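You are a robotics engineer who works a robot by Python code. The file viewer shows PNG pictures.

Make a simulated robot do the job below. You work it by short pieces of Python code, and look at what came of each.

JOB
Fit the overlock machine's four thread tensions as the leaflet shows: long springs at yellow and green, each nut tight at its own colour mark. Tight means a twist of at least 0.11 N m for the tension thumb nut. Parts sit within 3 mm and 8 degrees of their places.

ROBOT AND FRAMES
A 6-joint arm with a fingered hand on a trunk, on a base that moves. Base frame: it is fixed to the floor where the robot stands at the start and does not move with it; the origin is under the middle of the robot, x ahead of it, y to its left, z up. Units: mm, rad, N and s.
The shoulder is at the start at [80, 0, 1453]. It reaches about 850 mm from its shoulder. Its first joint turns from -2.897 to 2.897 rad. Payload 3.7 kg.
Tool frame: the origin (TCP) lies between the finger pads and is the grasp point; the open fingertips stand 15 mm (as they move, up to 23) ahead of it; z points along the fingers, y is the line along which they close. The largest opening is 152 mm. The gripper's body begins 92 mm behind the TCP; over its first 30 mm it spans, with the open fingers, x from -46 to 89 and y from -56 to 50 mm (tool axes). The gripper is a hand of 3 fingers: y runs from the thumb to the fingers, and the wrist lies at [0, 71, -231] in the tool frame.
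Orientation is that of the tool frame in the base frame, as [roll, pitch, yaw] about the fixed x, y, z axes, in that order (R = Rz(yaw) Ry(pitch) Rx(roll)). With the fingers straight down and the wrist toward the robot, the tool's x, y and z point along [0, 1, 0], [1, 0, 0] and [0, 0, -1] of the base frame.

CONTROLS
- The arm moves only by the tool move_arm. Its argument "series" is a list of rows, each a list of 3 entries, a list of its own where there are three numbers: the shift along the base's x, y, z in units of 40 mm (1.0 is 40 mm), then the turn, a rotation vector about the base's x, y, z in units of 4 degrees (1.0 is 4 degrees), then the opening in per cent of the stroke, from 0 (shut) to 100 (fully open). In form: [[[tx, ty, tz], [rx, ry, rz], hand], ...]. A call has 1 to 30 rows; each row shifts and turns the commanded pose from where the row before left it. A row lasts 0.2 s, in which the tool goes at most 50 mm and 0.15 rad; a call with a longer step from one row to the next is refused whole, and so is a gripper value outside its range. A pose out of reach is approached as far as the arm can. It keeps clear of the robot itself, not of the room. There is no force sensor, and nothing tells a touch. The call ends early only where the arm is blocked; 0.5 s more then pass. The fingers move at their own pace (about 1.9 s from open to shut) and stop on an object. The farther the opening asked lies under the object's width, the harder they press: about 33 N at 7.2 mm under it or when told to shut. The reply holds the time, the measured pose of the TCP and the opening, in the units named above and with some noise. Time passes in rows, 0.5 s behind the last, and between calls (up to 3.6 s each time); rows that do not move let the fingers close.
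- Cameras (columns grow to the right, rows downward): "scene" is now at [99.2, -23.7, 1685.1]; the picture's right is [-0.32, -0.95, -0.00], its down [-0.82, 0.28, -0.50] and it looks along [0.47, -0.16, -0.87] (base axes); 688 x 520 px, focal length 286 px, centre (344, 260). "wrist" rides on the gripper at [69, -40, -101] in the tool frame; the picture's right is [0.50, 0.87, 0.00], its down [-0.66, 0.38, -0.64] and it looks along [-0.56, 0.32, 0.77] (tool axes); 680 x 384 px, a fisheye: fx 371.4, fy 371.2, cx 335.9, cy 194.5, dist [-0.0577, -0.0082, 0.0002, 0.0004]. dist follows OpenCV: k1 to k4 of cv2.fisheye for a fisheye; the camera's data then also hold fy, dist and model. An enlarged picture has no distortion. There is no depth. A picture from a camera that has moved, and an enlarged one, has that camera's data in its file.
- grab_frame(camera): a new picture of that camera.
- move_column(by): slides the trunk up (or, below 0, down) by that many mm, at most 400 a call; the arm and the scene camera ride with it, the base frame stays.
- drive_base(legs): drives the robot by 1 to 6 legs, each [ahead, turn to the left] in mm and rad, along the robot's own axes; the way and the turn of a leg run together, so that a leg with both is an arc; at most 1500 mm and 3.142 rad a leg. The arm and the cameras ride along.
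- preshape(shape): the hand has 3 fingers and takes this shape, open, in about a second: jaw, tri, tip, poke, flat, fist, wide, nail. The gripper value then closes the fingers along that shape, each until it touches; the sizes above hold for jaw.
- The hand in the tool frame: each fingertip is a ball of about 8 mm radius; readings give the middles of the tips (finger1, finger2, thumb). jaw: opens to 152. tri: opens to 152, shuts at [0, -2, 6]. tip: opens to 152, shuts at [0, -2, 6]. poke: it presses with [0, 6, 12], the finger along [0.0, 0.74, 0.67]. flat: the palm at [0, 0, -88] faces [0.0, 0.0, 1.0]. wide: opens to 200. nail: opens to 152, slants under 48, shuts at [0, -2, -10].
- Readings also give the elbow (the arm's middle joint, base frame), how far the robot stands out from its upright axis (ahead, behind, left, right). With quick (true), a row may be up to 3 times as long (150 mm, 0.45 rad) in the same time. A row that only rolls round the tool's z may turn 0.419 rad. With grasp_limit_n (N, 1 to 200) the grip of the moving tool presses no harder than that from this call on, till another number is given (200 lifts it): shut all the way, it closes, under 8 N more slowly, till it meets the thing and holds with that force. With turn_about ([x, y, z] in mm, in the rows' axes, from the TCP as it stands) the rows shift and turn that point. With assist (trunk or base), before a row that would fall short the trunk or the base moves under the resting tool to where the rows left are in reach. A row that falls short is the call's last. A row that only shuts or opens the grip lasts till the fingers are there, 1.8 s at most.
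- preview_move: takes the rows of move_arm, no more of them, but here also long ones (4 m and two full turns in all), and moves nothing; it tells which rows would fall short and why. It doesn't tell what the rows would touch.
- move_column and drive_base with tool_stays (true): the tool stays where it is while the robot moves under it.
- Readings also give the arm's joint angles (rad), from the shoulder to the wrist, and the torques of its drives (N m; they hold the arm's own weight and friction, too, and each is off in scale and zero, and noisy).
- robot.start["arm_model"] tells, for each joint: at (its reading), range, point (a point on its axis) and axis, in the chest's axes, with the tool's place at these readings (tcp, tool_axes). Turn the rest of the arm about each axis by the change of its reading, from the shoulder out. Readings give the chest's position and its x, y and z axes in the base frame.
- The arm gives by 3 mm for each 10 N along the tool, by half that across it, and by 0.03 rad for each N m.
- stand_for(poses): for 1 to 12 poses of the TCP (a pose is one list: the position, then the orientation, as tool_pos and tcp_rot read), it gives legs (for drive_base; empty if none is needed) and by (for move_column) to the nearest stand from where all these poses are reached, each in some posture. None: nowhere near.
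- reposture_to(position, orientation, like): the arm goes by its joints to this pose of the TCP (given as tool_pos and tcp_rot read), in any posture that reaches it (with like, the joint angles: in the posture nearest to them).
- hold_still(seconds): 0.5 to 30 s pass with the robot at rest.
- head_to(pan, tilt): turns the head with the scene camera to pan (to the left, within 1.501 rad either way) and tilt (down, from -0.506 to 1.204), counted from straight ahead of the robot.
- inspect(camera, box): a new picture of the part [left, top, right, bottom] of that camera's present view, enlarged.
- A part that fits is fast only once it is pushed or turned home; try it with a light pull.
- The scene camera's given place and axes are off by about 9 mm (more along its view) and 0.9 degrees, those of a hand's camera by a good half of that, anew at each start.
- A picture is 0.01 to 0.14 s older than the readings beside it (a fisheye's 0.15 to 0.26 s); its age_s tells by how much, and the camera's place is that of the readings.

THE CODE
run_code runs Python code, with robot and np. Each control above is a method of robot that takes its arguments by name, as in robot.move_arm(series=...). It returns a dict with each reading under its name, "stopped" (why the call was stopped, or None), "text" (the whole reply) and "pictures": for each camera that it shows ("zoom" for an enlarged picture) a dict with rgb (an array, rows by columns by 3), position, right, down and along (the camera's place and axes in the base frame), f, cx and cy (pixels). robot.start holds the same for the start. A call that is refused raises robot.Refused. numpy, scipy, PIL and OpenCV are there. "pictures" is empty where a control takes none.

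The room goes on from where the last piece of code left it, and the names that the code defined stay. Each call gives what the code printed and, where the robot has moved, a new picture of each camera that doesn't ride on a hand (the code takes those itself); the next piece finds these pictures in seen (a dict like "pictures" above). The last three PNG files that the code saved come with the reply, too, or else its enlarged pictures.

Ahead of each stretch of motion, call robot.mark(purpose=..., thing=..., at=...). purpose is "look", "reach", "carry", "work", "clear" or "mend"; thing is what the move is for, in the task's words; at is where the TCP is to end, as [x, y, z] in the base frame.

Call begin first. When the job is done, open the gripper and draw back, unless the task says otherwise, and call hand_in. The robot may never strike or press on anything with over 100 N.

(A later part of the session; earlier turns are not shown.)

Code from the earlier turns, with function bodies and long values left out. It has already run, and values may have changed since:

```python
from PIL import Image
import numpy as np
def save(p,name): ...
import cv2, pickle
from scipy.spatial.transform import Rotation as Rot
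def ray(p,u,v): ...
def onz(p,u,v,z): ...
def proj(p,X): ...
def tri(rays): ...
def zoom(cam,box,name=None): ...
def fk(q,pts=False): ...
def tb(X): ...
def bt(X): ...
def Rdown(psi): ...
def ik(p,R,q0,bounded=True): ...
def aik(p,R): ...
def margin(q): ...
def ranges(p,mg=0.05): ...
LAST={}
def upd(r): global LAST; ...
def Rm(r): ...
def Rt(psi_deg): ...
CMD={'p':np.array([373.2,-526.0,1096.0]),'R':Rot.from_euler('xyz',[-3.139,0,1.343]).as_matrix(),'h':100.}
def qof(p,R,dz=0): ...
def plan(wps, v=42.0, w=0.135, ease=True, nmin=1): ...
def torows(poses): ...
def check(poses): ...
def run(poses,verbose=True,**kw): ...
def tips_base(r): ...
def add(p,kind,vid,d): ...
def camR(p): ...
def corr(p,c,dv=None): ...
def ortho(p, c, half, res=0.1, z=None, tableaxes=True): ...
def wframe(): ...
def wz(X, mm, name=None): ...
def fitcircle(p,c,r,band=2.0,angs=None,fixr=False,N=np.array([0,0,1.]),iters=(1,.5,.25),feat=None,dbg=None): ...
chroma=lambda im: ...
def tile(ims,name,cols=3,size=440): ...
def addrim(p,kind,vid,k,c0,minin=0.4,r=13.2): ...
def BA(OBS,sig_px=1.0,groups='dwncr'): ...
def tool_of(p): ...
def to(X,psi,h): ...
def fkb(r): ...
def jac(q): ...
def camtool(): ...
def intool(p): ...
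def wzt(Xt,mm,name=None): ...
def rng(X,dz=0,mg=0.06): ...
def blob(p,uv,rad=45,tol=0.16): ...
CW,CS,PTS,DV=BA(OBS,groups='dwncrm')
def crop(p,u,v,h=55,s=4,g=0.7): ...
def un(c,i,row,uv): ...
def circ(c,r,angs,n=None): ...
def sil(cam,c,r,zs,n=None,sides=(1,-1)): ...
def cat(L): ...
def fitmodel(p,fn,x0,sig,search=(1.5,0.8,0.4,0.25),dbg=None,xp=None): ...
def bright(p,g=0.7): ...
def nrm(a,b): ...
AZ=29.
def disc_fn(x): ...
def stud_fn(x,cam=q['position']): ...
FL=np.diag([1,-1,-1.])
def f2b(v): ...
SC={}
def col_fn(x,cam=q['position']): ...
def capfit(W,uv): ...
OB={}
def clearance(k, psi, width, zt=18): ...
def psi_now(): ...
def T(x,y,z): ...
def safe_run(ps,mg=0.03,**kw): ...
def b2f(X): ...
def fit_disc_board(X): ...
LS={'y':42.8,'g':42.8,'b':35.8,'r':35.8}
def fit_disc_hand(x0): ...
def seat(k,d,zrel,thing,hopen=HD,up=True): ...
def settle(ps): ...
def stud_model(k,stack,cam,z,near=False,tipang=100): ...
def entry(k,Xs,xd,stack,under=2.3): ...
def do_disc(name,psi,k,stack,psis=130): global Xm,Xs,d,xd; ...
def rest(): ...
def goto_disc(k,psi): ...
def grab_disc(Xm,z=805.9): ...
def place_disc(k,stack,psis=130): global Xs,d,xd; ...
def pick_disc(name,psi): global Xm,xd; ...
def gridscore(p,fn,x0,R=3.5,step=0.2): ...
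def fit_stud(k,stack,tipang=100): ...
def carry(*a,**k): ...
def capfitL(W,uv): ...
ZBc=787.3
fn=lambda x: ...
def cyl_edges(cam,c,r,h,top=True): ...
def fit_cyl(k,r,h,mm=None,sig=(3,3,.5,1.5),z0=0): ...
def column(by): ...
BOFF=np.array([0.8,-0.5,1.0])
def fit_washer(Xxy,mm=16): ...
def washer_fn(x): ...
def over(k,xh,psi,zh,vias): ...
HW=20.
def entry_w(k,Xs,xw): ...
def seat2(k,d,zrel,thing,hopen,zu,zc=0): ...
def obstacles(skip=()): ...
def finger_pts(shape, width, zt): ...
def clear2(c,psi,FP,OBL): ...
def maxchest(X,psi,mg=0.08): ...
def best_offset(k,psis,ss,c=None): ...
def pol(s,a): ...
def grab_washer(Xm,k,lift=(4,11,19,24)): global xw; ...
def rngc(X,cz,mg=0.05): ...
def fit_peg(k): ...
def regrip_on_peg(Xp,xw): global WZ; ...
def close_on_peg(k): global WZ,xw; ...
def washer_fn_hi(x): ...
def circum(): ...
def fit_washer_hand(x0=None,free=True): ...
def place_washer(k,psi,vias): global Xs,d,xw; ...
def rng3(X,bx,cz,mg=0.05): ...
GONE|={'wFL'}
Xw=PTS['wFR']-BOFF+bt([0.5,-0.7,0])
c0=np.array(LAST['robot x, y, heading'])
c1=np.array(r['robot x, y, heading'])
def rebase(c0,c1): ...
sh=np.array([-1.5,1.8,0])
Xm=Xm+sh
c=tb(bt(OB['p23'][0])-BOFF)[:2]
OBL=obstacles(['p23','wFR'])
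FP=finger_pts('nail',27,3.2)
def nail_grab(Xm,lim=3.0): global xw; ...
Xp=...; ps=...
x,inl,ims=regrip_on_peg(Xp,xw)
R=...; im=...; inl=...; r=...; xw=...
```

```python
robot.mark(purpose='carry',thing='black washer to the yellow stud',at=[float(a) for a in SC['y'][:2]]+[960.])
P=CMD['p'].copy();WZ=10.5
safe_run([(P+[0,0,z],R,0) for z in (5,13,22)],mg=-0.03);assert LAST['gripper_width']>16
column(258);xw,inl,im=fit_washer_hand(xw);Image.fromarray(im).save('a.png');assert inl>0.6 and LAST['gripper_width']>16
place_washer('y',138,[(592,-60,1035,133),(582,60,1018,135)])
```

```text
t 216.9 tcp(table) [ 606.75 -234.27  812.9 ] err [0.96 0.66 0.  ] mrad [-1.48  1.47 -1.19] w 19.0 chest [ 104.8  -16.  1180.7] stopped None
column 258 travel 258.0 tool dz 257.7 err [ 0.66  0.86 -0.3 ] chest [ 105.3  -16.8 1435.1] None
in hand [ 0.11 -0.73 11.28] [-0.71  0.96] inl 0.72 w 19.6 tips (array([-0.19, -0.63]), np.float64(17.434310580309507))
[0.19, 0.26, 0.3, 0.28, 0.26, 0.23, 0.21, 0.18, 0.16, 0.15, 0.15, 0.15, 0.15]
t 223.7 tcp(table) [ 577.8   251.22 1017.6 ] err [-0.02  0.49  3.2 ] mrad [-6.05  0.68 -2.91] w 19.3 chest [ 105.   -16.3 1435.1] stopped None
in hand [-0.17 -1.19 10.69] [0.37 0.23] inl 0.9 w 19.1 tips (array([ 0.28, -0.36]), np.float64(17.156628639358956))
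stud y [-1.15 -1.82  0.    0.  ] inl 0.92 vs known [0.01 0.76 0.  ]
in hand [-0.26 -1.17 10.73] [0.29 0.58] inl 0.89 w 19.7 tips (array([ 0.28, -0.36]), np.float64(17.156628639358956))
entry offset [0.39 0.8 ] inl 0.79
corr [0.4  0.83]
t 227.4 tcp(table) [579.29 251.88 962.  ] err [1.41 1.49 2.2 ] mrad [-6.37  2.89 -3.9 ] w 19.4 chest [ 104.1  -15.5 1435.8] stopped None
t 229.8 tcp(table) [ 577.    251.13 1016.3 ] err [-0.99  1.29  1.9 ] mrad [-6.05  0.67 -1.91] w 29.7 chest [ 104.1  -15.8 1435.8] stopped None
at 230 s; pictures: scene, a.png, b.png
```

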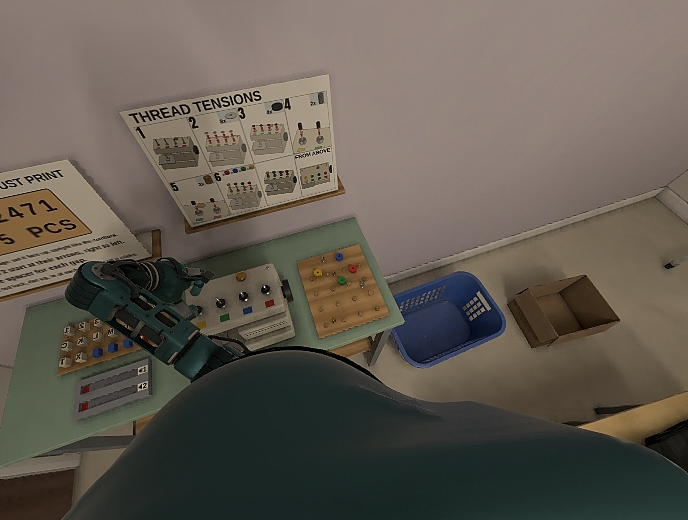

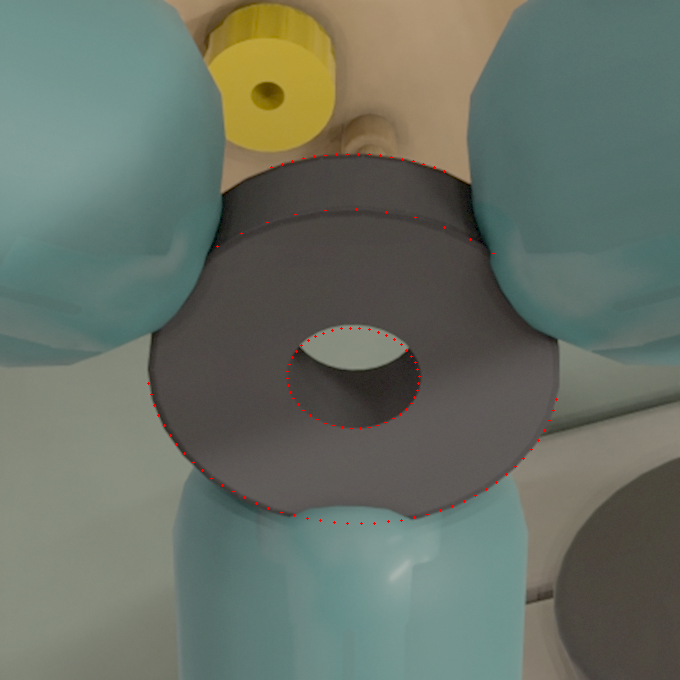

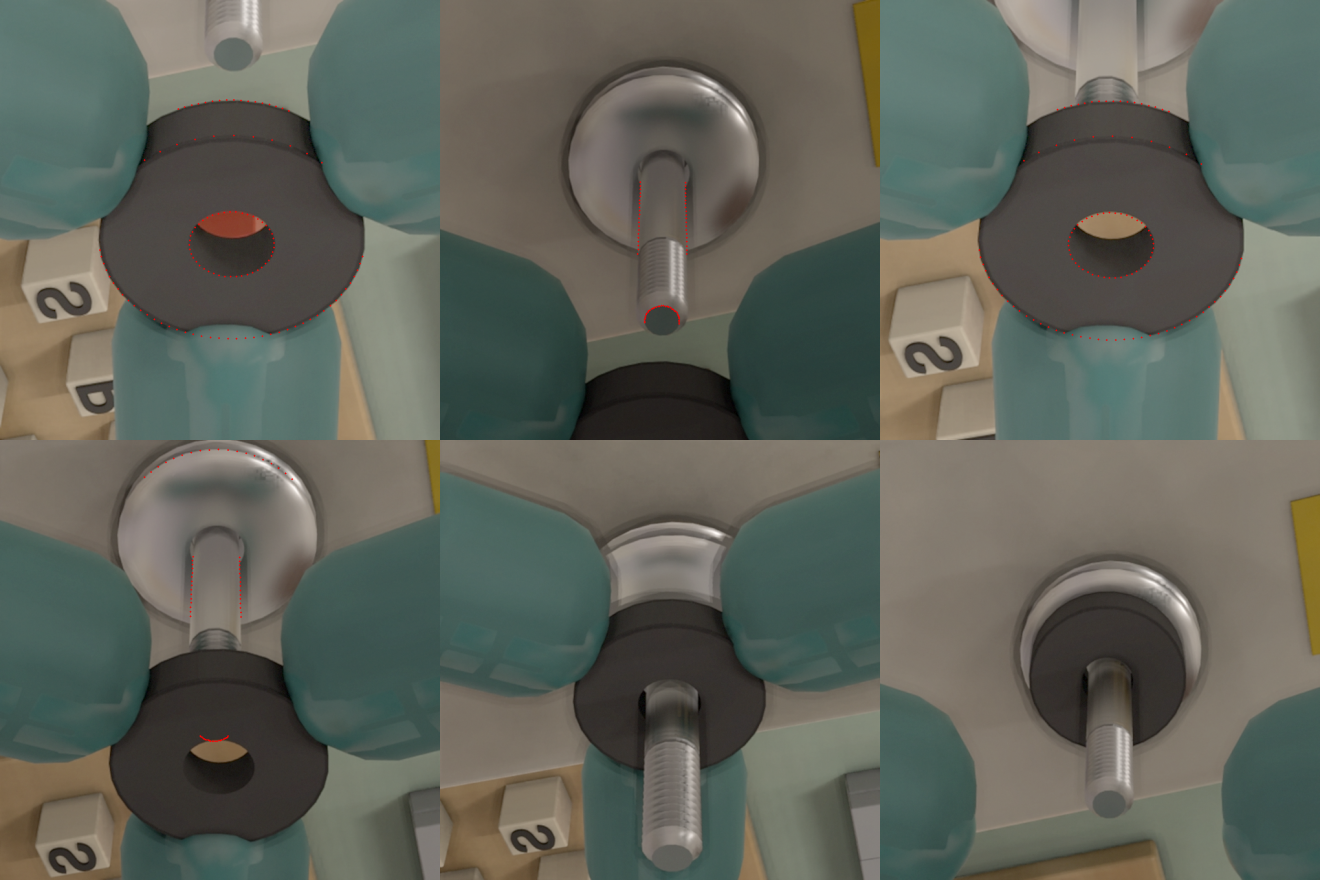

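```python
GONE|={'wFR'}
for k,w,zt in [('sB',24,21.5),('sA',24,21.5),('bB',24,19),('bA',24,19)]:
    c=tb(bt(OB[k][0])-BOFF)[:2];OBL=obstacles([k]+(['sA','sB'] if k[0]=='b' else []));FP=finger_pts('jaw',w,zt)
    print(k,c,[(p,float(round(clear2(c,p,FP,OBL)[0],1)),clear2(c,p,FP,OBL)[1],maxchest((*c,ZBc+zt),p)) for p in range(70,165,10)])
for k in ['ng','ny','nr','nb']:
    c=tb(bt(OB[k][0])-BOFF)[:2];OBL=obstacles([k,'sA','sB','bA','bB']);FP=finger_pts('jaw',36,19.5)
    print(k,c,[(p,float(round(clear2(c,p,FP,OBL)[0],1)),clear2(c,p,FP,OBL)[1],maxchest((*c,ZBc+19.5),p)) for p in range(70,165,10)])
for cz in (1477,1436,1400): print(cz,{k:rng3((*tb(SC[k])[:2],SC[k][2]+38),0,cz) for k in 'rbgy'})
print(LAST['trunk travel left (down, up)'])
```

```text
sB [ 584.47 -217.33] [(70, 4.9, 'p23', 1430), (80, 8.3, 'p23', 1440), (90, 5.5, 'p23', 1450), (100, 2.6, 'p23', 1450), (110, -1.2, 'p23', 1450), (120, -3.2, 'p23', 1450), (130, -4.2, 'p23', 1450), (140, -4.2, 'p23', 1450), (150, -4.2, 'p23', None), (160, -3.5, 'p23', 1450)]
sA [ 721.28 -118.48] [(70, 5.0, 'ny', 1240), (80, 5.5, 'ny', 1270), (90, 5.9, 'ny', 1300), (100, 4.9, 'ny', 1320), (110, 5.9, 'ny', 1340), (120, 10.1, 'ny', 1360), (130, 16.1, 'ny', 1370), (140, 17.6, 'p11', 1380), (150, 21.1, 'p11', 1390), (160, 15.5, 'nb', 1390)]
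bB [494.39 -90.88] [(70, -4.4, 'r12', 1450), (80, -4.5, 'r12', 1450), (90, -4.5, 'r12', 1450), (100, -3.6, 'r12', 1450), (110, -1.3, 'r12', 1450), (120, 1.1, 'r12', 1450), (130, -0.7, 'r11', 1450), (140, -3.6, 'r11', 1450), (150, -5.2, 'r11', 1450), (160, -5.3, 'r11', None)]
bA [ 655.24 -139.6 ] [(70, 4.3, 'p11', 1360), (80, 0.3, 'p12', 1380), (90, -0.9, 'p12', 1400), (100, -1.8, 'p11', 1410), (110, -4.8, 'p11', 1430), (120, -4.5, 'p11', 1440), (130, -6.8, 'ng', 1450), (140, -7.7, 'ng', 1450), (150, -7.7, 'ng', 1450), (160, -6.7, 'ng', None)]
ng [ 618.84 -156.46] [(70, -5.5, 'p22', 1410), (80, -3.3, 'p22', 1420), (90, -1.2, 'p22', 1440), (100, 1.8, 'nr', 1450), (110, 0.2, 'nr', 1450), (120, 1.1, 'nr', 1450), (130, 0.7, 'nr', 1450), (140, -0.4, 'p22', 1450), (150, -3.1, 'p22', 1450), (160, -5.1, 'p22', None)]
ny [672.15 -87.05] [(70, -5.2, 'p11', 1350), (80, -4.6, 'p11', 1360), (90, -3.1, 'p11', 1380), (100, 0.6, 'p11', 1400), (110, 5.0, 'p11', 1410), (120, 9.8, 'p11', 1430), (130, 5.4, 'p10', 1440), (140, 1.0, 'p10', 1450), (150, -2.2, 'p10', 1450), (160, -4.8, 'p10', 1450)]
nr [ 649.93 -206.93] [(70, 0.7, 'ng', 1350), (80, 0.9, 'ng', 1370), (90, -1.0, 'p13', 1380), (100, -4.5, 'p13', 1400), (110, -4.4, 'p13', 1410), (120, -4.8, 'p12', 1420), (130, -5.0, 'p12', 1430), (140, -5.0, 'p12', 1440), (150, -2.1, 'p12', None), (160, 1.1, 'p12', None)]
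nb [ 711.5  -176.93] [(70, 21.6, 'p12', 1240), (80, 16.8, 'p12', 1270), (90, 10.8, 'p12', 1300), (100, 4.5, 'p12', 1320), (110, 3.6, 'p12', 1340), (120, 3.4, 'p12', 1350), (130, 3.5, 'p12', 1370), (140, 5.3, 'p12', 1380), (150, 8.2, 'nr', 1380), (160, 7.4, 'nr', None)]
1477 {'r': (108, 178), 'b': (114, 186), 'g': (120, 194), 'y': (120, 200)}
1436 {'r': (118, 176), 'b': (124, 184), 'g': (130, 192), 'y': (132, 200)}
1400 {'r': (130, 174), 'b': (136, 184), 'g': (140, 190), 'y': (142, 198)}
[-798.0, 42.0]
at 230 s; pictures: none, as the robot has not moved
```

```python
def sp_xy(k): return PTS[k]-BOFF+bt([0.3,-0.7,0])
X=sp_xy('sB');t=tb(X);HS=16.
robot.mark(purpose='reach',thing='long spring',at=[float(X[0]),float(X[1]),809.])
ps=plan([(T(578,50,1016),Rt(132),HW),(T(580,-40,1005),Rt(122),HW),(T(t[0],-170,945),Rt(102),HW)],v=46);print(check(ps));safe_run(ps)
r=upd(robot.preshape(shape='jaw'));CMD['h']=100
ps=plan([(T(t[0],t[1],875),Rt(90),HS),(T(t[0],t[1],840),Rt(90),HS)],v=15);ps=[(p,R,HS) for p,R,h in ps];print(check(ps))
safe_run(ps,grasp_limit_n=20);r=rest();print(r['fingertips'],r['gripper_width'])
wframe();x0=b2f(np.r_[X[:2],ZBc+10]);p=wzt(x0*[1,-1,-1],15);tile([bright(p),bright(zoom('wrist',[170,30,500,330]))],'a.png',2,680)
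```

```text
[0.15, 0.15, 0.16, 0.18, 0.2, 0.23, 0.26, 0.31, 0.37, 0.44, 0.47]
t 232.7 tcp(table) [ 584.68 -168.07  945.1 ] err [0.36 1.9  0.1 ] mrad [ 0.68  3.99 -0.78] w 29.7 chest [ 104.   -15.7 1435.8] stopped None
[0.49, 0.52, 0.55, 0.58, 0.62, 0.65, 0.67, 0.59, 0.55]
t 236.1 tcp(table) [ 585.32 -217.02  840.4 ] err [0.77 0.85 0.4 ] mrad [-1.1   2.31  3.66] w 26.4 chest [ 105.1  -15.2 1436.1] stopped None
[[6.9, 3.6, -0.4], [-7.8, 4.4, -0.2], [0.0, -11.2, 2.0]] 22.1
at 237 s; pictures: scene, a.png
```

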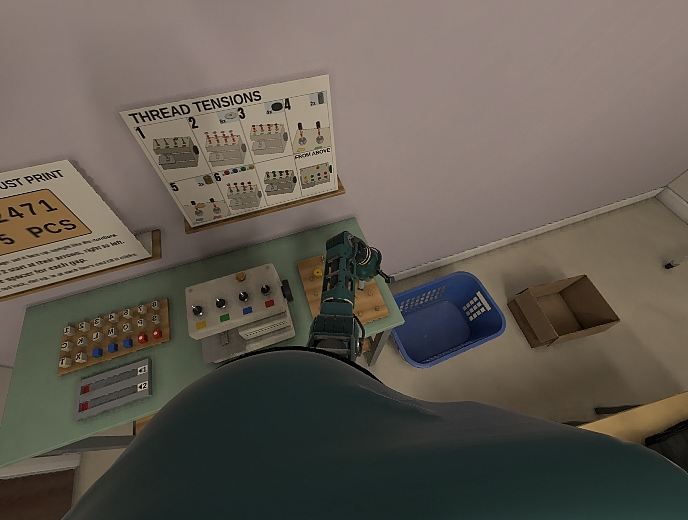

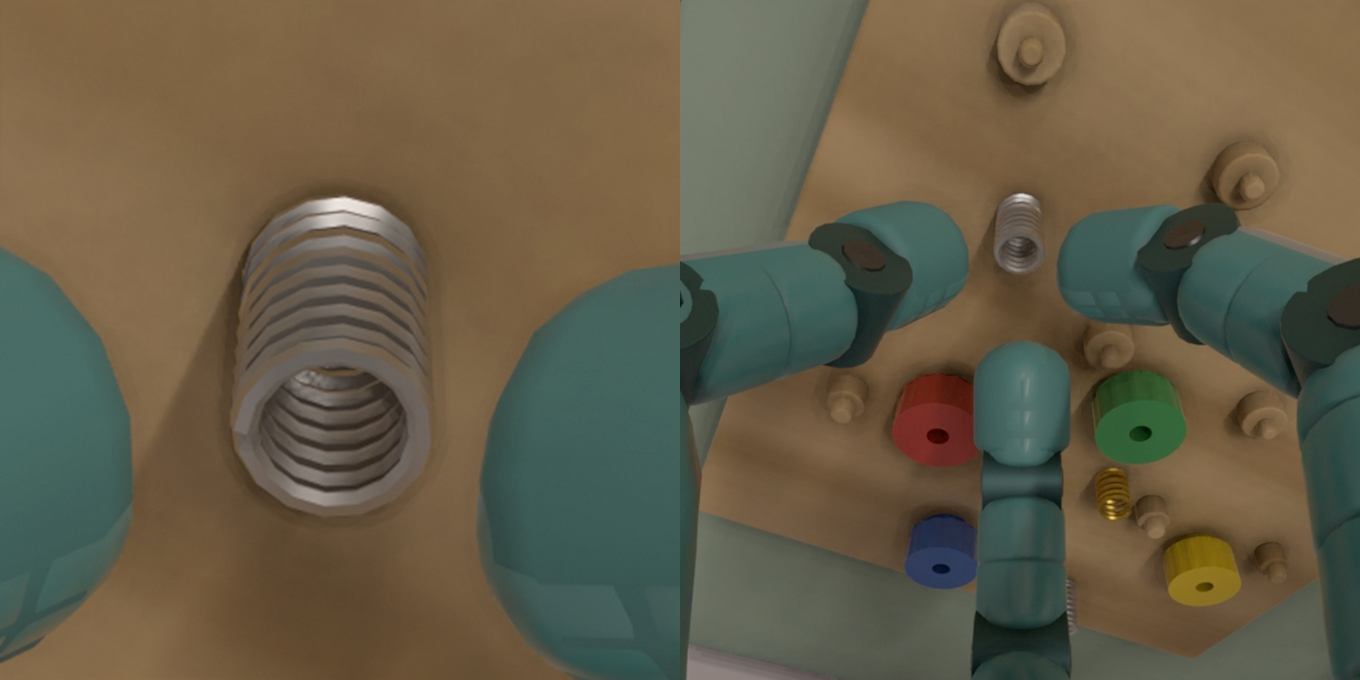

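```python
r=rest();print(r['fingertips'],r['gripper_width'],r['shape'],r['time_s'])
wframe();p=wzt(x0*[1,-1,-1],15);tile([bright(p),bright(zoom('wrist',[170,30,500,330]))],'a.png',2,680)
```

```text
[[18.1, 9.8, 5.7], [-17.0, 10.4, 5.8], [0.1, -20.3, 6.6]] 23.8 jaw 237.1
at 237 s; pictures: scene, a.png
```

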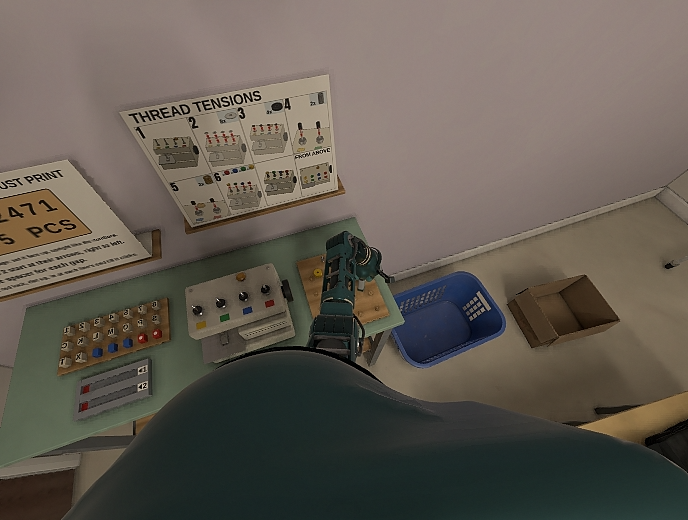

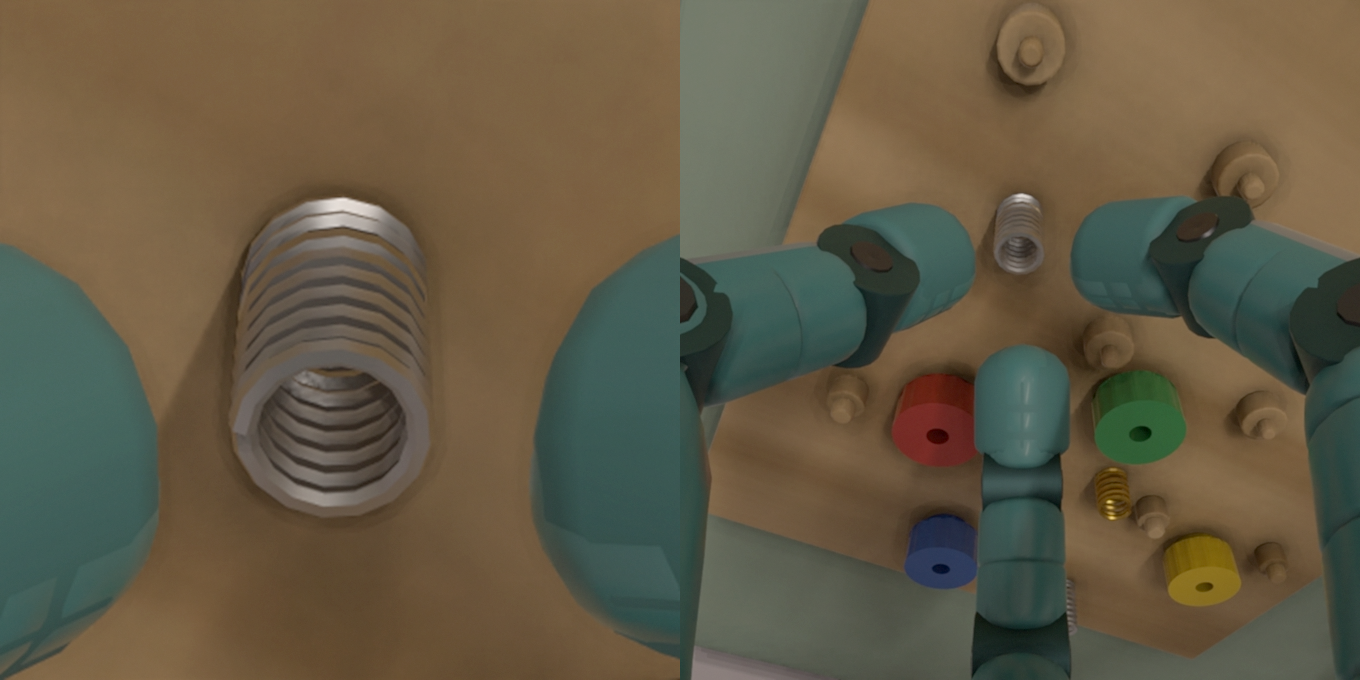

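```python
def fit_spring_board(X,H,ro=5.0,ri=3.7,free=True):
    x0=b2f(np.r_[X[:2],ZBc-0.3]);wframe();p=wzt((x0+[0,0,H/2])*[1,-1,-1],15);q=intool(p);im=bright(p);cam=q['position']
    def fn(x):
        c=np.array([x[0],x[1],x0[2]]);t=c+[0,0,x[2]]
        return cat([circ(t,x[3],AZ+np.arange(85,276,6)),circ(t,x[4],AZ+np.arange(-70,71,8)),circ(c+[0,0,.3],x[3],AZ+np.arange(-60,61,6)),sil(cam,c,x[3],np.arange(2,H-1,1.))])
    x,inl=fitmodel(q,fn,gridscore(q,fn,[x0[0],x0[1],H,ro,ri],R=3),[3,3,2,.5,.5] if free else [3,3,.3,.1,.1],search=(1,.6,.35),dbg=im);print('spring',x,'expected',x0,round(inl,2))
    return CMD['p']+f2b([x[0],x[1],x0[2]]),x,inl,im
Xm,x,inl,im=fit_spring_board(X,20);Image.fromarray(im).save('a.png')
```

```text
spring [-0.98  0.7  18.26  5.33  3.3 ] expected [  0.   0. -53.] 0.5
at 237 s; pictures: a.png
```

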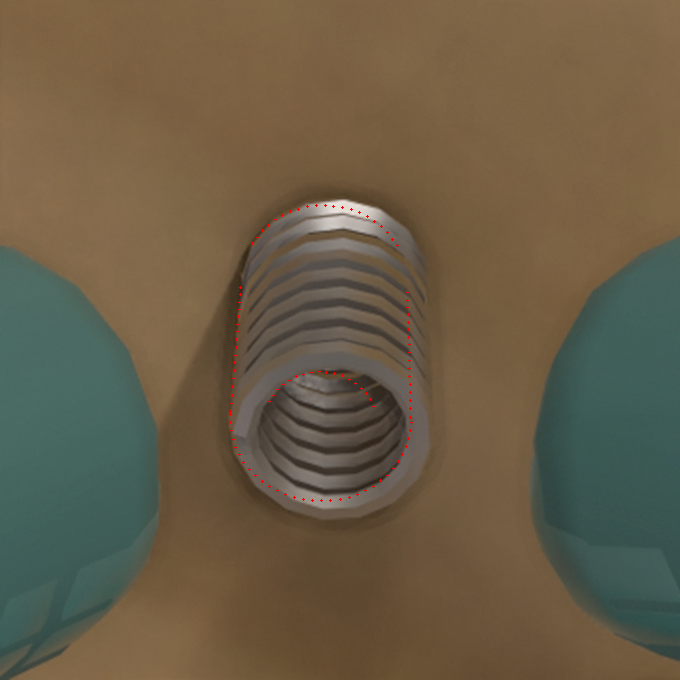

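```python
Xm,x,inl,im=fit_spring_board(X,20,5.9,4.3);Image.fromarray(im).save('a.png')
```

```text
spring [-0.89 -0.04 18.81  5.97  4.15] expected [  0.   0. -53.] 0.72
at 237 s; pictures: a.png
```

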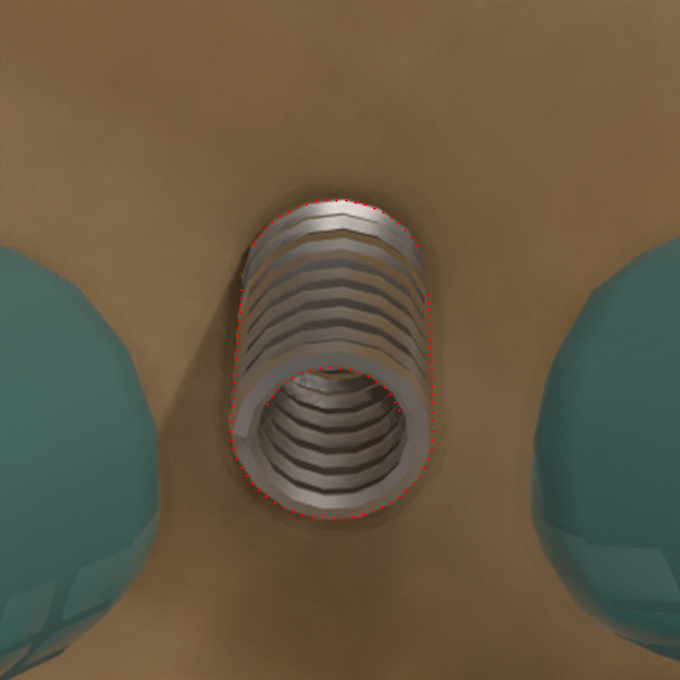

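```python
def grab_spring(Xm,zg,lim=4.5,hs=None):
    R=CMD['R'];h=CMD['h'];xy=(Xm-f2b([-0.3,-0.5,0]))[:2];z0=CMD['p'][2]
    zs=[z for z in (zg+20,zg+10,zg+3) if z<z0-2]+[zg,zg]
    r=safe_run([(np.r_[xy,z],R,h) for z in zs]+[(np.r_[xy,zg],R,0)]*4,grasp_limit_n=lim,mg=0.0);print(r['fingertips'],circum())
    wframe();return bright(wzt([0,0,9],14),.6)
im=grab_spring(Xm,807.6);Image.fromarray(im).save('a.png')
```

```text
t 239.9 tcp(table) [ 584.8  -217.87  807.6 ] err [-0.4   0.74  0.  ] mrad [1.03 1.81 3.66] w 6.7 chest [ 105.1  -15.2 1436.1] stopped None
[[10.0, 5.8, 6.7], [-10.3, 5.8, 6.2], [-0.9, -13.0, 7.6]] (array([-0.15,  0.87]), np.float64(12.148173731059332))
at 240 s; pictures: scene, a.png
```

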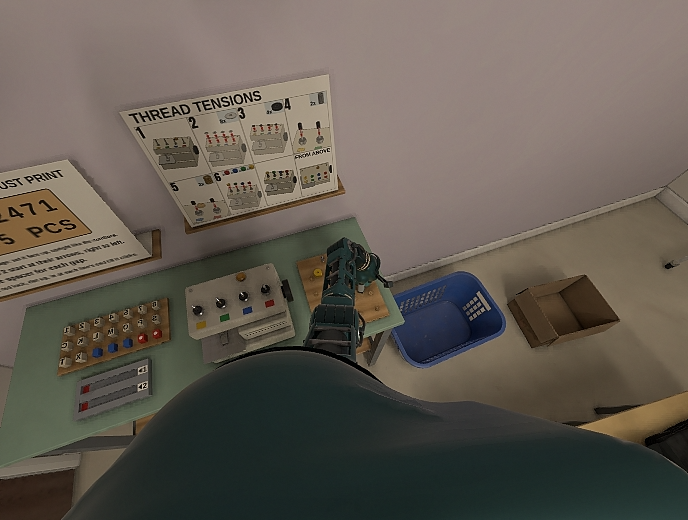

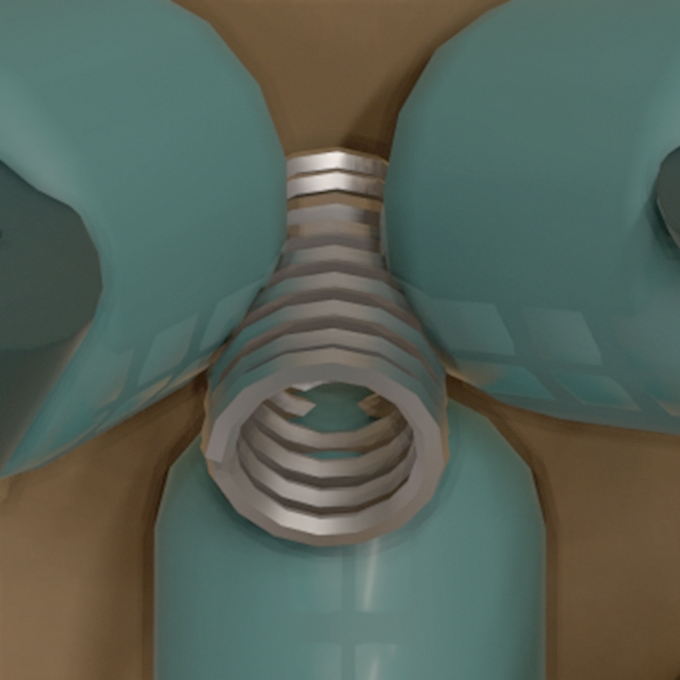

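```python
def fit_spring_hand(zb,H,x0=None,ro=5.95,ri=4.2):
    wframe();p=wzt([0,0,-(zb+H/2)],14);q=intool(p);im=bright(p,.6)
    def fn(x):
        t=np.array([x[0],x[1],zb+H+x[4]]);b=np.array([x[0]+x[2],x[1]+x[3],zb+x[4]]);n=t-b
        return cat([circ(t,ro,AZ+np.arange(100,261,5),n),circ(t,ri,AZ+np.arange(-70,71,7),n),circ(t,ro,AZ+np.arange(-50,51,10),n),circ(b+[0,0,.3],ro,AZ+np.arange(-21,22,2),n)])
    x0=np.array([-.3,-.3,0,0,0] if x0 is None else x0,float)
    x,inl=fitmodel(q,fn,gridscore(q,fn,x0,R=1.6),[3,3,1,1,.05],search=(.9,.6,.35),dbg=im,xp=[0,0,0,0,0])
    print('spring top',x[:2],'bottom',x[:2]+x[2:4],'inl',round(inl,2),'w',LAST['gripper_width'],'tips',circum());return x,inl,im
ZBs=-20.6
xs,inl,im=fit_spring_hand(ZBs,19);ims=[im]
assert inl>0.4
robot.mark(purpose='carry',thing='long spring to the green stud',at=[float(a) for a in SC['g'][:2]]+[985.])
def carry2(k,xb,psi,zh,vias,lift=(5,13,26)):
    P0=CMD['p'].copy();pre=[(P0+[0,0,z],CMD['R'],CMD['h']) for z in lift];sv=dict(CMD)
    if lift: CMD['p']=pre[-1][0]
    ps=over(k,xb,psi,zh,vias);CMD.update(sv);print(check(pre+ps));safe_run(pre+ps);rest()
carry2('g',xs[:2]+xs[2:4],138,SC['g'][2]-ZBs+15,[(583,-180,915,103),(581,-50,1015,124),(580,45,1032,133)])
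xs,inl,im=fit_spring_hand(ZBs,19,xs);ims.append(im)
Xs,i2,im=fit_stud('g','washer',tipang=100);ims.append(im);tile(ims,'a.png',3,460)
```

```text
spring top [-1.31 -0.05] bottom [-1.43 -0.28] inl 0.86 w 6.7 tips (array([-0.15,  0.87]), np.float64(12.148173731059332))
[0.36, 0.42, 0.51, 0.69, 0.59, 0.49, 0.41, 0.32, 0.25, 0.2, 0.17, 0.15, 0.13, 0.13, 0.13, 0.13]
t 243.6 tcp(table) [ 579.59  193.9  1030.7 ] err [0.6  1.65 0.7 ] mrad [-0.08  1.16  0.08] w 6.9 chest [ 105.2  -14.9 1436.1] stopped None
spring top [-2.28  0.38] bottom [-3.28 -0.84] inl 0.64 w 7.4 tips (array([-0.39,  0.6 ]), np.float64(12.803955567755532))
stud g [ 0.04 -0.37  0.    0.  ] inl 1.0 vs known [-1.27 -0.77  0.  ]
at 244 s; pictures: scene, a.png
```

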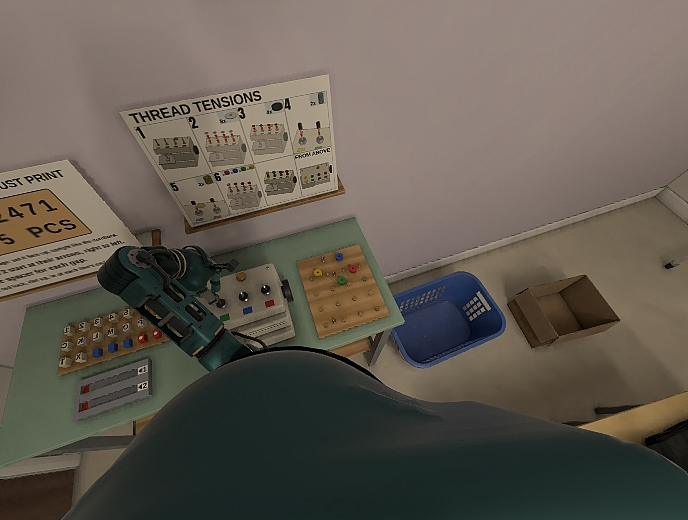

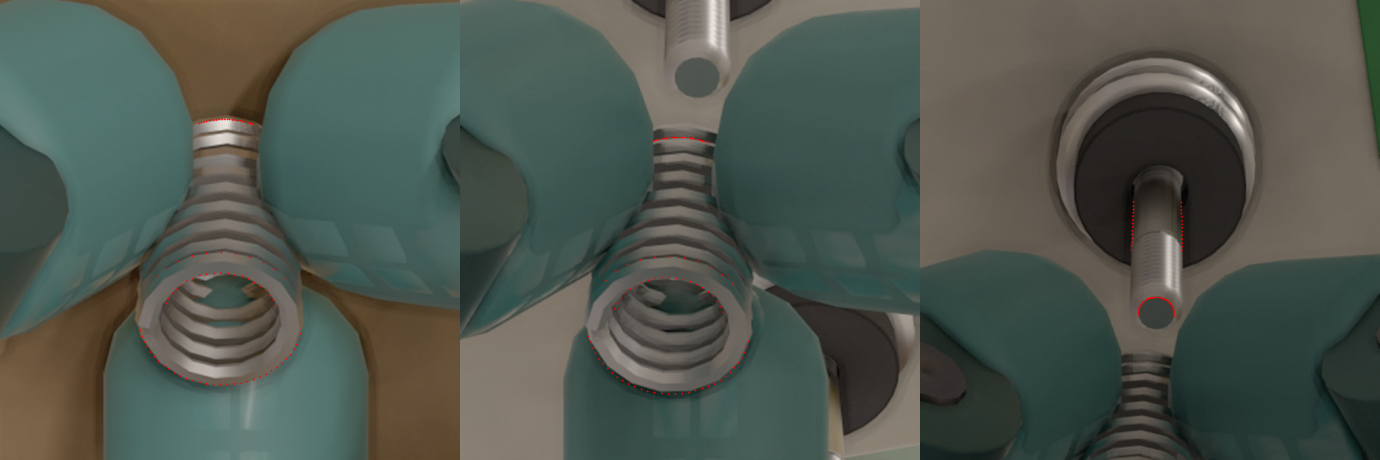

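```python
def fit_spring_hand(zb,H,x0=None,ro=5.95,ri=4.2):
    wframe();p=wzt([0,0,-(zb+H/2)],14);q=intool(p);im=bright(p,.6)
    def ft(x):
        t=np.array([x[0],x[1],zb+H]);return cat([circ(t,ro,AZ+np.arange(100,261,5)),circ(t,ri,AZ+np.arange(-70,71,7)),circ(t,ro,AZ+np.arange(-50,51,10))])
    x0=np.array([-.3,-.3] if x0 is None else x0[:2],float)
    x,inl=fitmodel(q,ft,gridscore(q,ft,x0,R=2.4),[3,3],search=(.6,.35),dbg=im)
    for u in proj(q,circ(np.array([x[0],x[1],zb]),ro,AZ+np.arange(-30,31,3))[0]):cv2.circle(im,(int(u[0]),int(u[1])),1,(0,0,255),-1)
    print('spring top',x,'inl',round(inl,2),'w',LAST['gripper_width'],'tips',circum());return x,inl,im
def entry_s(k,Xs,xb,zb,H,x0):
    tg=Xs-f2b([xb[0],xb[1],zb]);R=CMD['R']
    safe_run([(np.r_[tg[:2],tg[2]+dz],R,0) for dz in (8,3,1.5,1.1,1.0)],verbose=False)
    xt,i1,im1=fit_spring_hand(zb,H,x0)
    x0=b2f(Xs);L=LS[k];p=wzt((x0-[0,0,L*0.5])*[1,-1,-1],20);q=intool(p);im=bright(p,.6);cam=q['position']
    def fn(x):
        c=np.array([x[0],x[1],x0[2]])
        return cat([circ(c+[x[2],x[3],-L+12.3],11,AZ+np.r_[np.arange(-100,-60,5),np.arange(65,101,5)]),circ(c+[x[2],x[3],-L+7.3],11,AZ+np.arange(-50,51,5)),sil(cam,c,3,np.arange(-L+14,-12,.7)),circ(c+[0,0,-14.2],3.05,AZ+np.arange(-50,51,8))])
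    x,inl=fitmodel(q,fn,np.r_[x0[:2],0,0],[3,3,.3,.3],search=(1.2,.7,.4,.25),dbg=im);print('stud now',x,'expected',x0,round(inl,2))
    return x[:2],xt,inl,[im1,im]
xb=np.array([-2.2,-0.3]);xst,xt,inl,ims=entry_s('g',Xs,xb,ZBs,19,xs);tile(ims,'a.png',2,680)
```

```text
spring top [-2.06  0.34] inl 0.75 w 7.5 tips (array([0.2 , 0.92]), np.float64(12.491492915359828))
stud now [-2.82 -0.91  0.55 -0.06] expected [ -2.2  -0.3 -21.6] 0.9
at 246 s; pictures: scene, a.png
```

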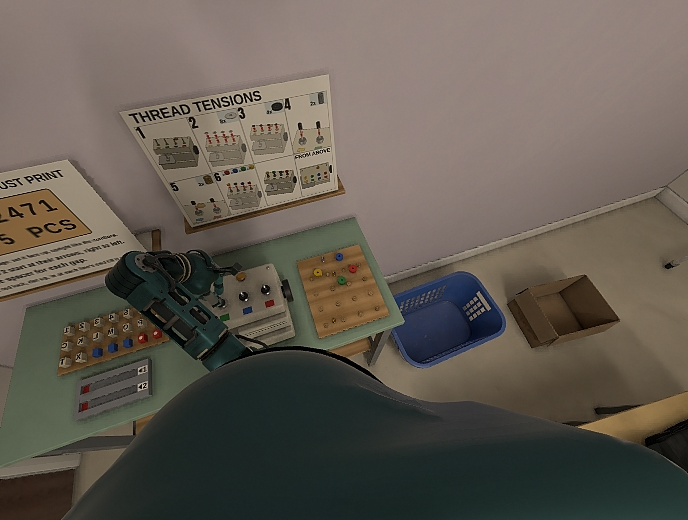

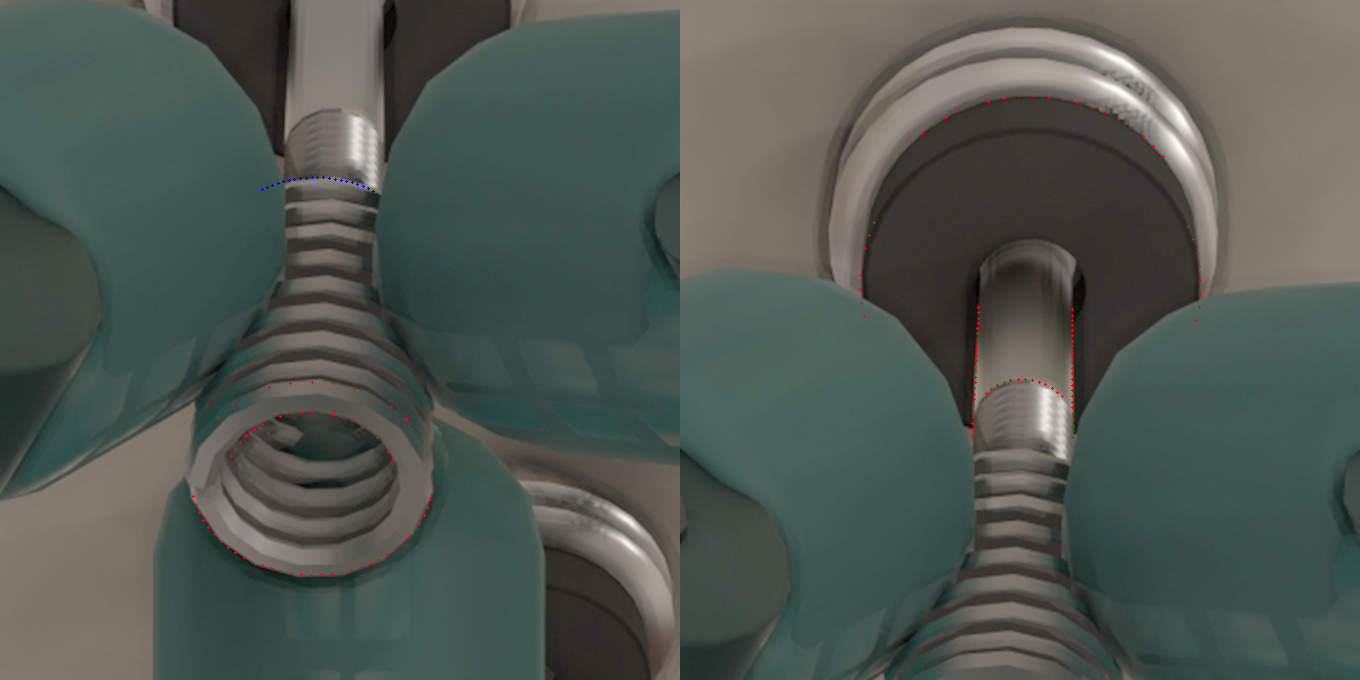

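```python
ims=seat2('g',np.array([-0.7,-0.8]),985.2,'long spring',HS,SC['g'][2]+33,zc=12);tile(ims,'a.png',2,680)
```

```text
t 247.3 tcp(table) [578.62 192.34 985.5 ] err [1.06 0.52 0.3 ] mrad [-0.08  1.16  0.08] w 7.5 chest [ 105.1  -14.9 1436.1] stopped None
t 249.9 tcp(table) [ 578.95  191.39 1029.4 ] err [ 1.16 -0.48  2.  ] mrad [ 1.06 -0.48  0.09] w 24.9 chest [ 105.1  -14.9 1436.1] stopped None
at 250 s; pictures: scene, a.png
```

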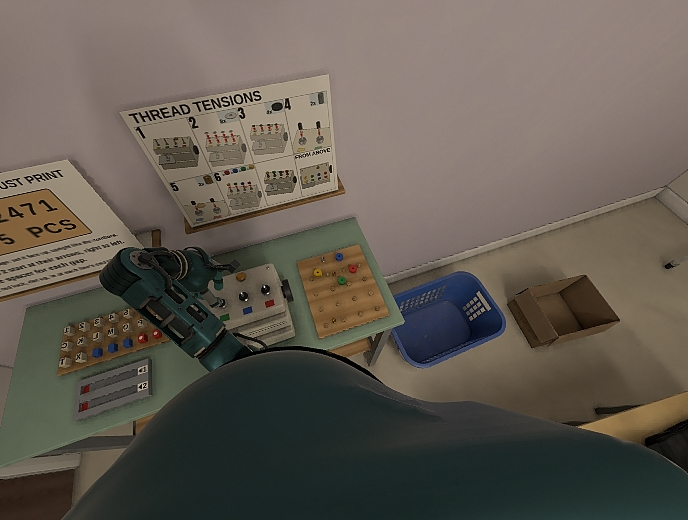

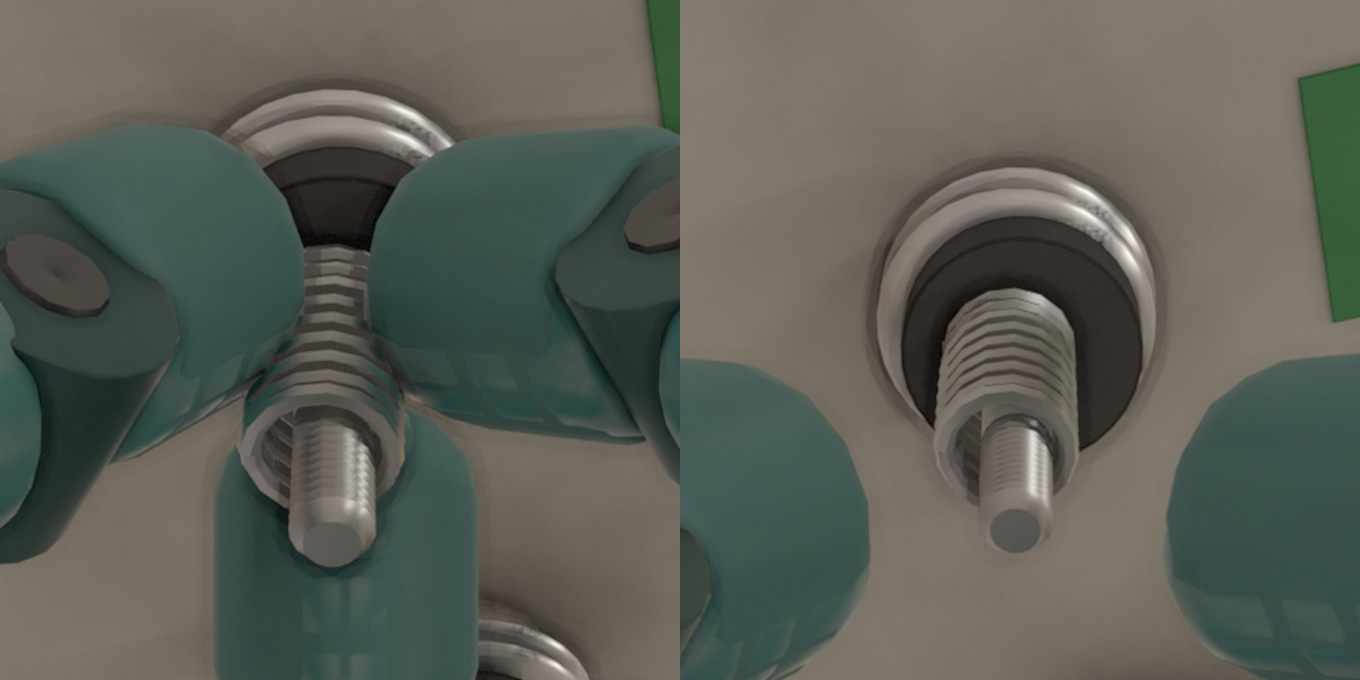

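```python
GONE|={'sB'};SC['g'][:2]=(CMD['p']+f2b([-2.1,-0.1,0]))[:2]
X=sp_xy('sA');t=tb(X)
robot.mark(purpose='reach',thing='long spring',at=[float(X[0]),float(X[1]),809.])
ps=plan([(T(595,35,1030),Rt(138),HS),(T(660,-60,995),Rt(138),HS),(T(t[0],t[1],906),Rt(138),HS)],v=46);print(check(ps));safe_run(ps)
column(-68);r=rest();print(r['fingertips'],r['gripper_width'])
Xm,x,inl,im=fit_spring_board(X,19,5.95,4.2,free=False);ims=[im]
if inl>0.55 and np.linalg.norm(x[:2])<3.5 and r['gripper_width']>21:
    ims.append(grab_spring(Xm,807.6));xs,inl,im=fit_spring_hand(ZBs,19);ims.append(im)
tile(ims,'a.png',3,460)
```

```text
[0.14, 0.17, 0.21, 0.25, 0.35, 0.46, 0.47, 0.49, 0.54, 0.45]
t 252.6 tcp(table) [ 722.8  -118.49  906.3 ] err [1.34 0.39 0.3 ] mrad [-0.08  1.16  0.08] w 24.9 chest [ 104.8  -14.7 1436.1] stopped None
column -68 travel -68.0 tool dz -67.1 err [2.24 1.49 1.2 ] chest [ 104.8  -16.4 1369. ] None
[[18.5, 9.7, 6.7], [-18.1, 10.0, 6.0], [-0.2, -20.5, 6.1]] 24.9
spring [ 0.02 -2.15 17.89  5.97  3.82] expected [  0.   0. -51.] 0.65
t 257.4 tcp(table) [ 722.29 -116.76  807.8 ] err [2.44 1.02 0.2 ] mrad [ 1.06 -0.48  0.09] w 7.9 chest [ 104.7  -16.3 1369.1] stopped None
[[10.4, 6.0, 5.7], [-9.7, 6.1, 5.7], [0.0, -14.1, 5.8]] (array([0.31, 1.52]), np.float64(12.582819097288791))
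spring top [-0.97  0.15] inl 0.68 w 7.9 tips (array([0.31, 1.52]), np.float64(12.582819097288791))
at 257 s; pictures: scene, a.png
```

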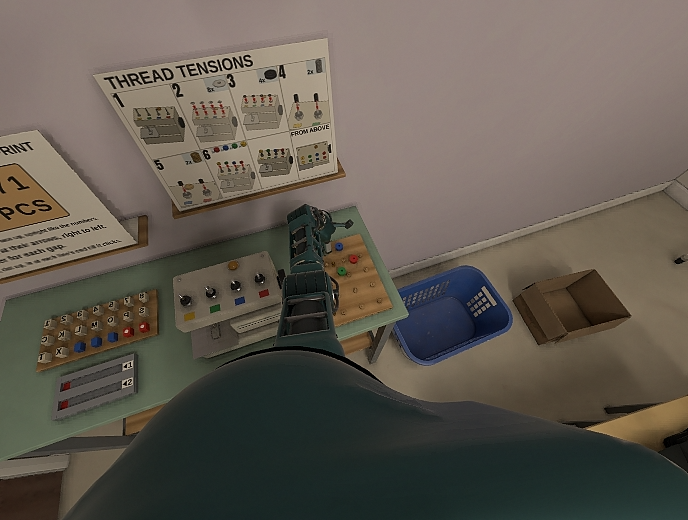

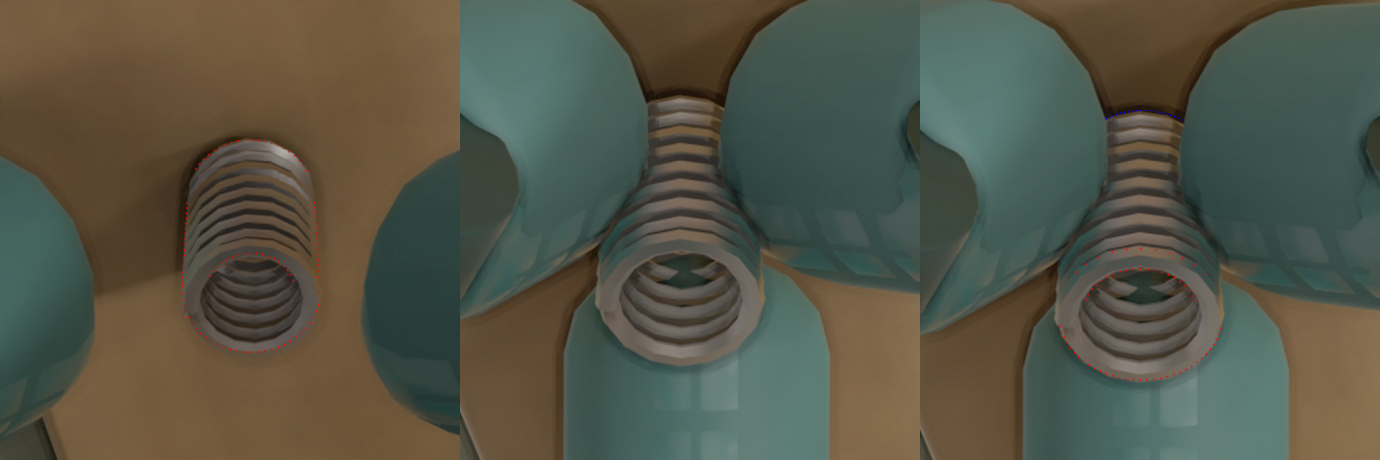

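```python
robot.mark(purpose='carry',thing='long spring to the yellow stud',at=[float(a) for a in SC['y'][:2]]+[985.])
P=CMD['p'].copy();safe_run([(P+[0,0,z],CMD['R'],0) for z in (5,14,24)])
column(75);print(LAST['gripper_width']);assert LAST['gripper_width']>4
carry2('y',xs,140,SC['y'][2]-ZBs+15,[(665,-60,1000,138),(595,45,1032,138)],lift=())
xs,inl,im=fit_spring_hand(ZBs,19,xs);ims=[im]
Xs,i2,im=fit_stud('y','washer',tipang=100);ims.append(im)
if inl>0.5 and i2>0.6 and LAST['gripper_width']>4:
    xst,xt,inl,im=entry_s('y',Xs,xs,ZBs,19,xs);ims+=im
tile(ims,'a.png',2,560)
```

```text
t 258.4 tcp(table) [ 720.17 -117.36  832.2 ] err [0.24 0.92 0.6 ] mrad [ 0.08 -1.16  0.08] w 7.9 chest [ 104.6  -16.3 1369.1] stopped None
column 75 travel 75.0 tool dz 75.3 err [2.24 0.92 0.9 ] chest [ 104.5  -16.1 1443.8] None
7.9
[0.53, 0.5, 0.47, 0.45, 0.35, 0.26, 0.22, 0.19, 0.17, 0.16, 0.15, 0.15, 0.15]
t 262.9 tcp(table) [ 578.54  253.34 1031.1 ] err [1.92 1.56 1.1 ] mrad [-3.47  3.65  0.18] w 7.9 chest [ 104.6  -15.8 1443.7] stopped None
spring top [-1.63  0.27] inl 0.91 w 7.9 tips (array([0.31, 1.52]), np.float64(12.582819097288791))
stud y [ 0.25 -1.05  0.    0.  ] inl 1.0 vs known [-1.7   0.23  0.  ]
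spring top [-1.32  0.73] inl 0.8 w 7.9 tips (array([0.31, 1.52]), np.float64(12.582819097288791))
stud now [-1.89  0.36  0.26  0.51] expected [ -1.63   0.27 -21.6 ] 0.92
at 265 s; pictures: scene, a.png
```

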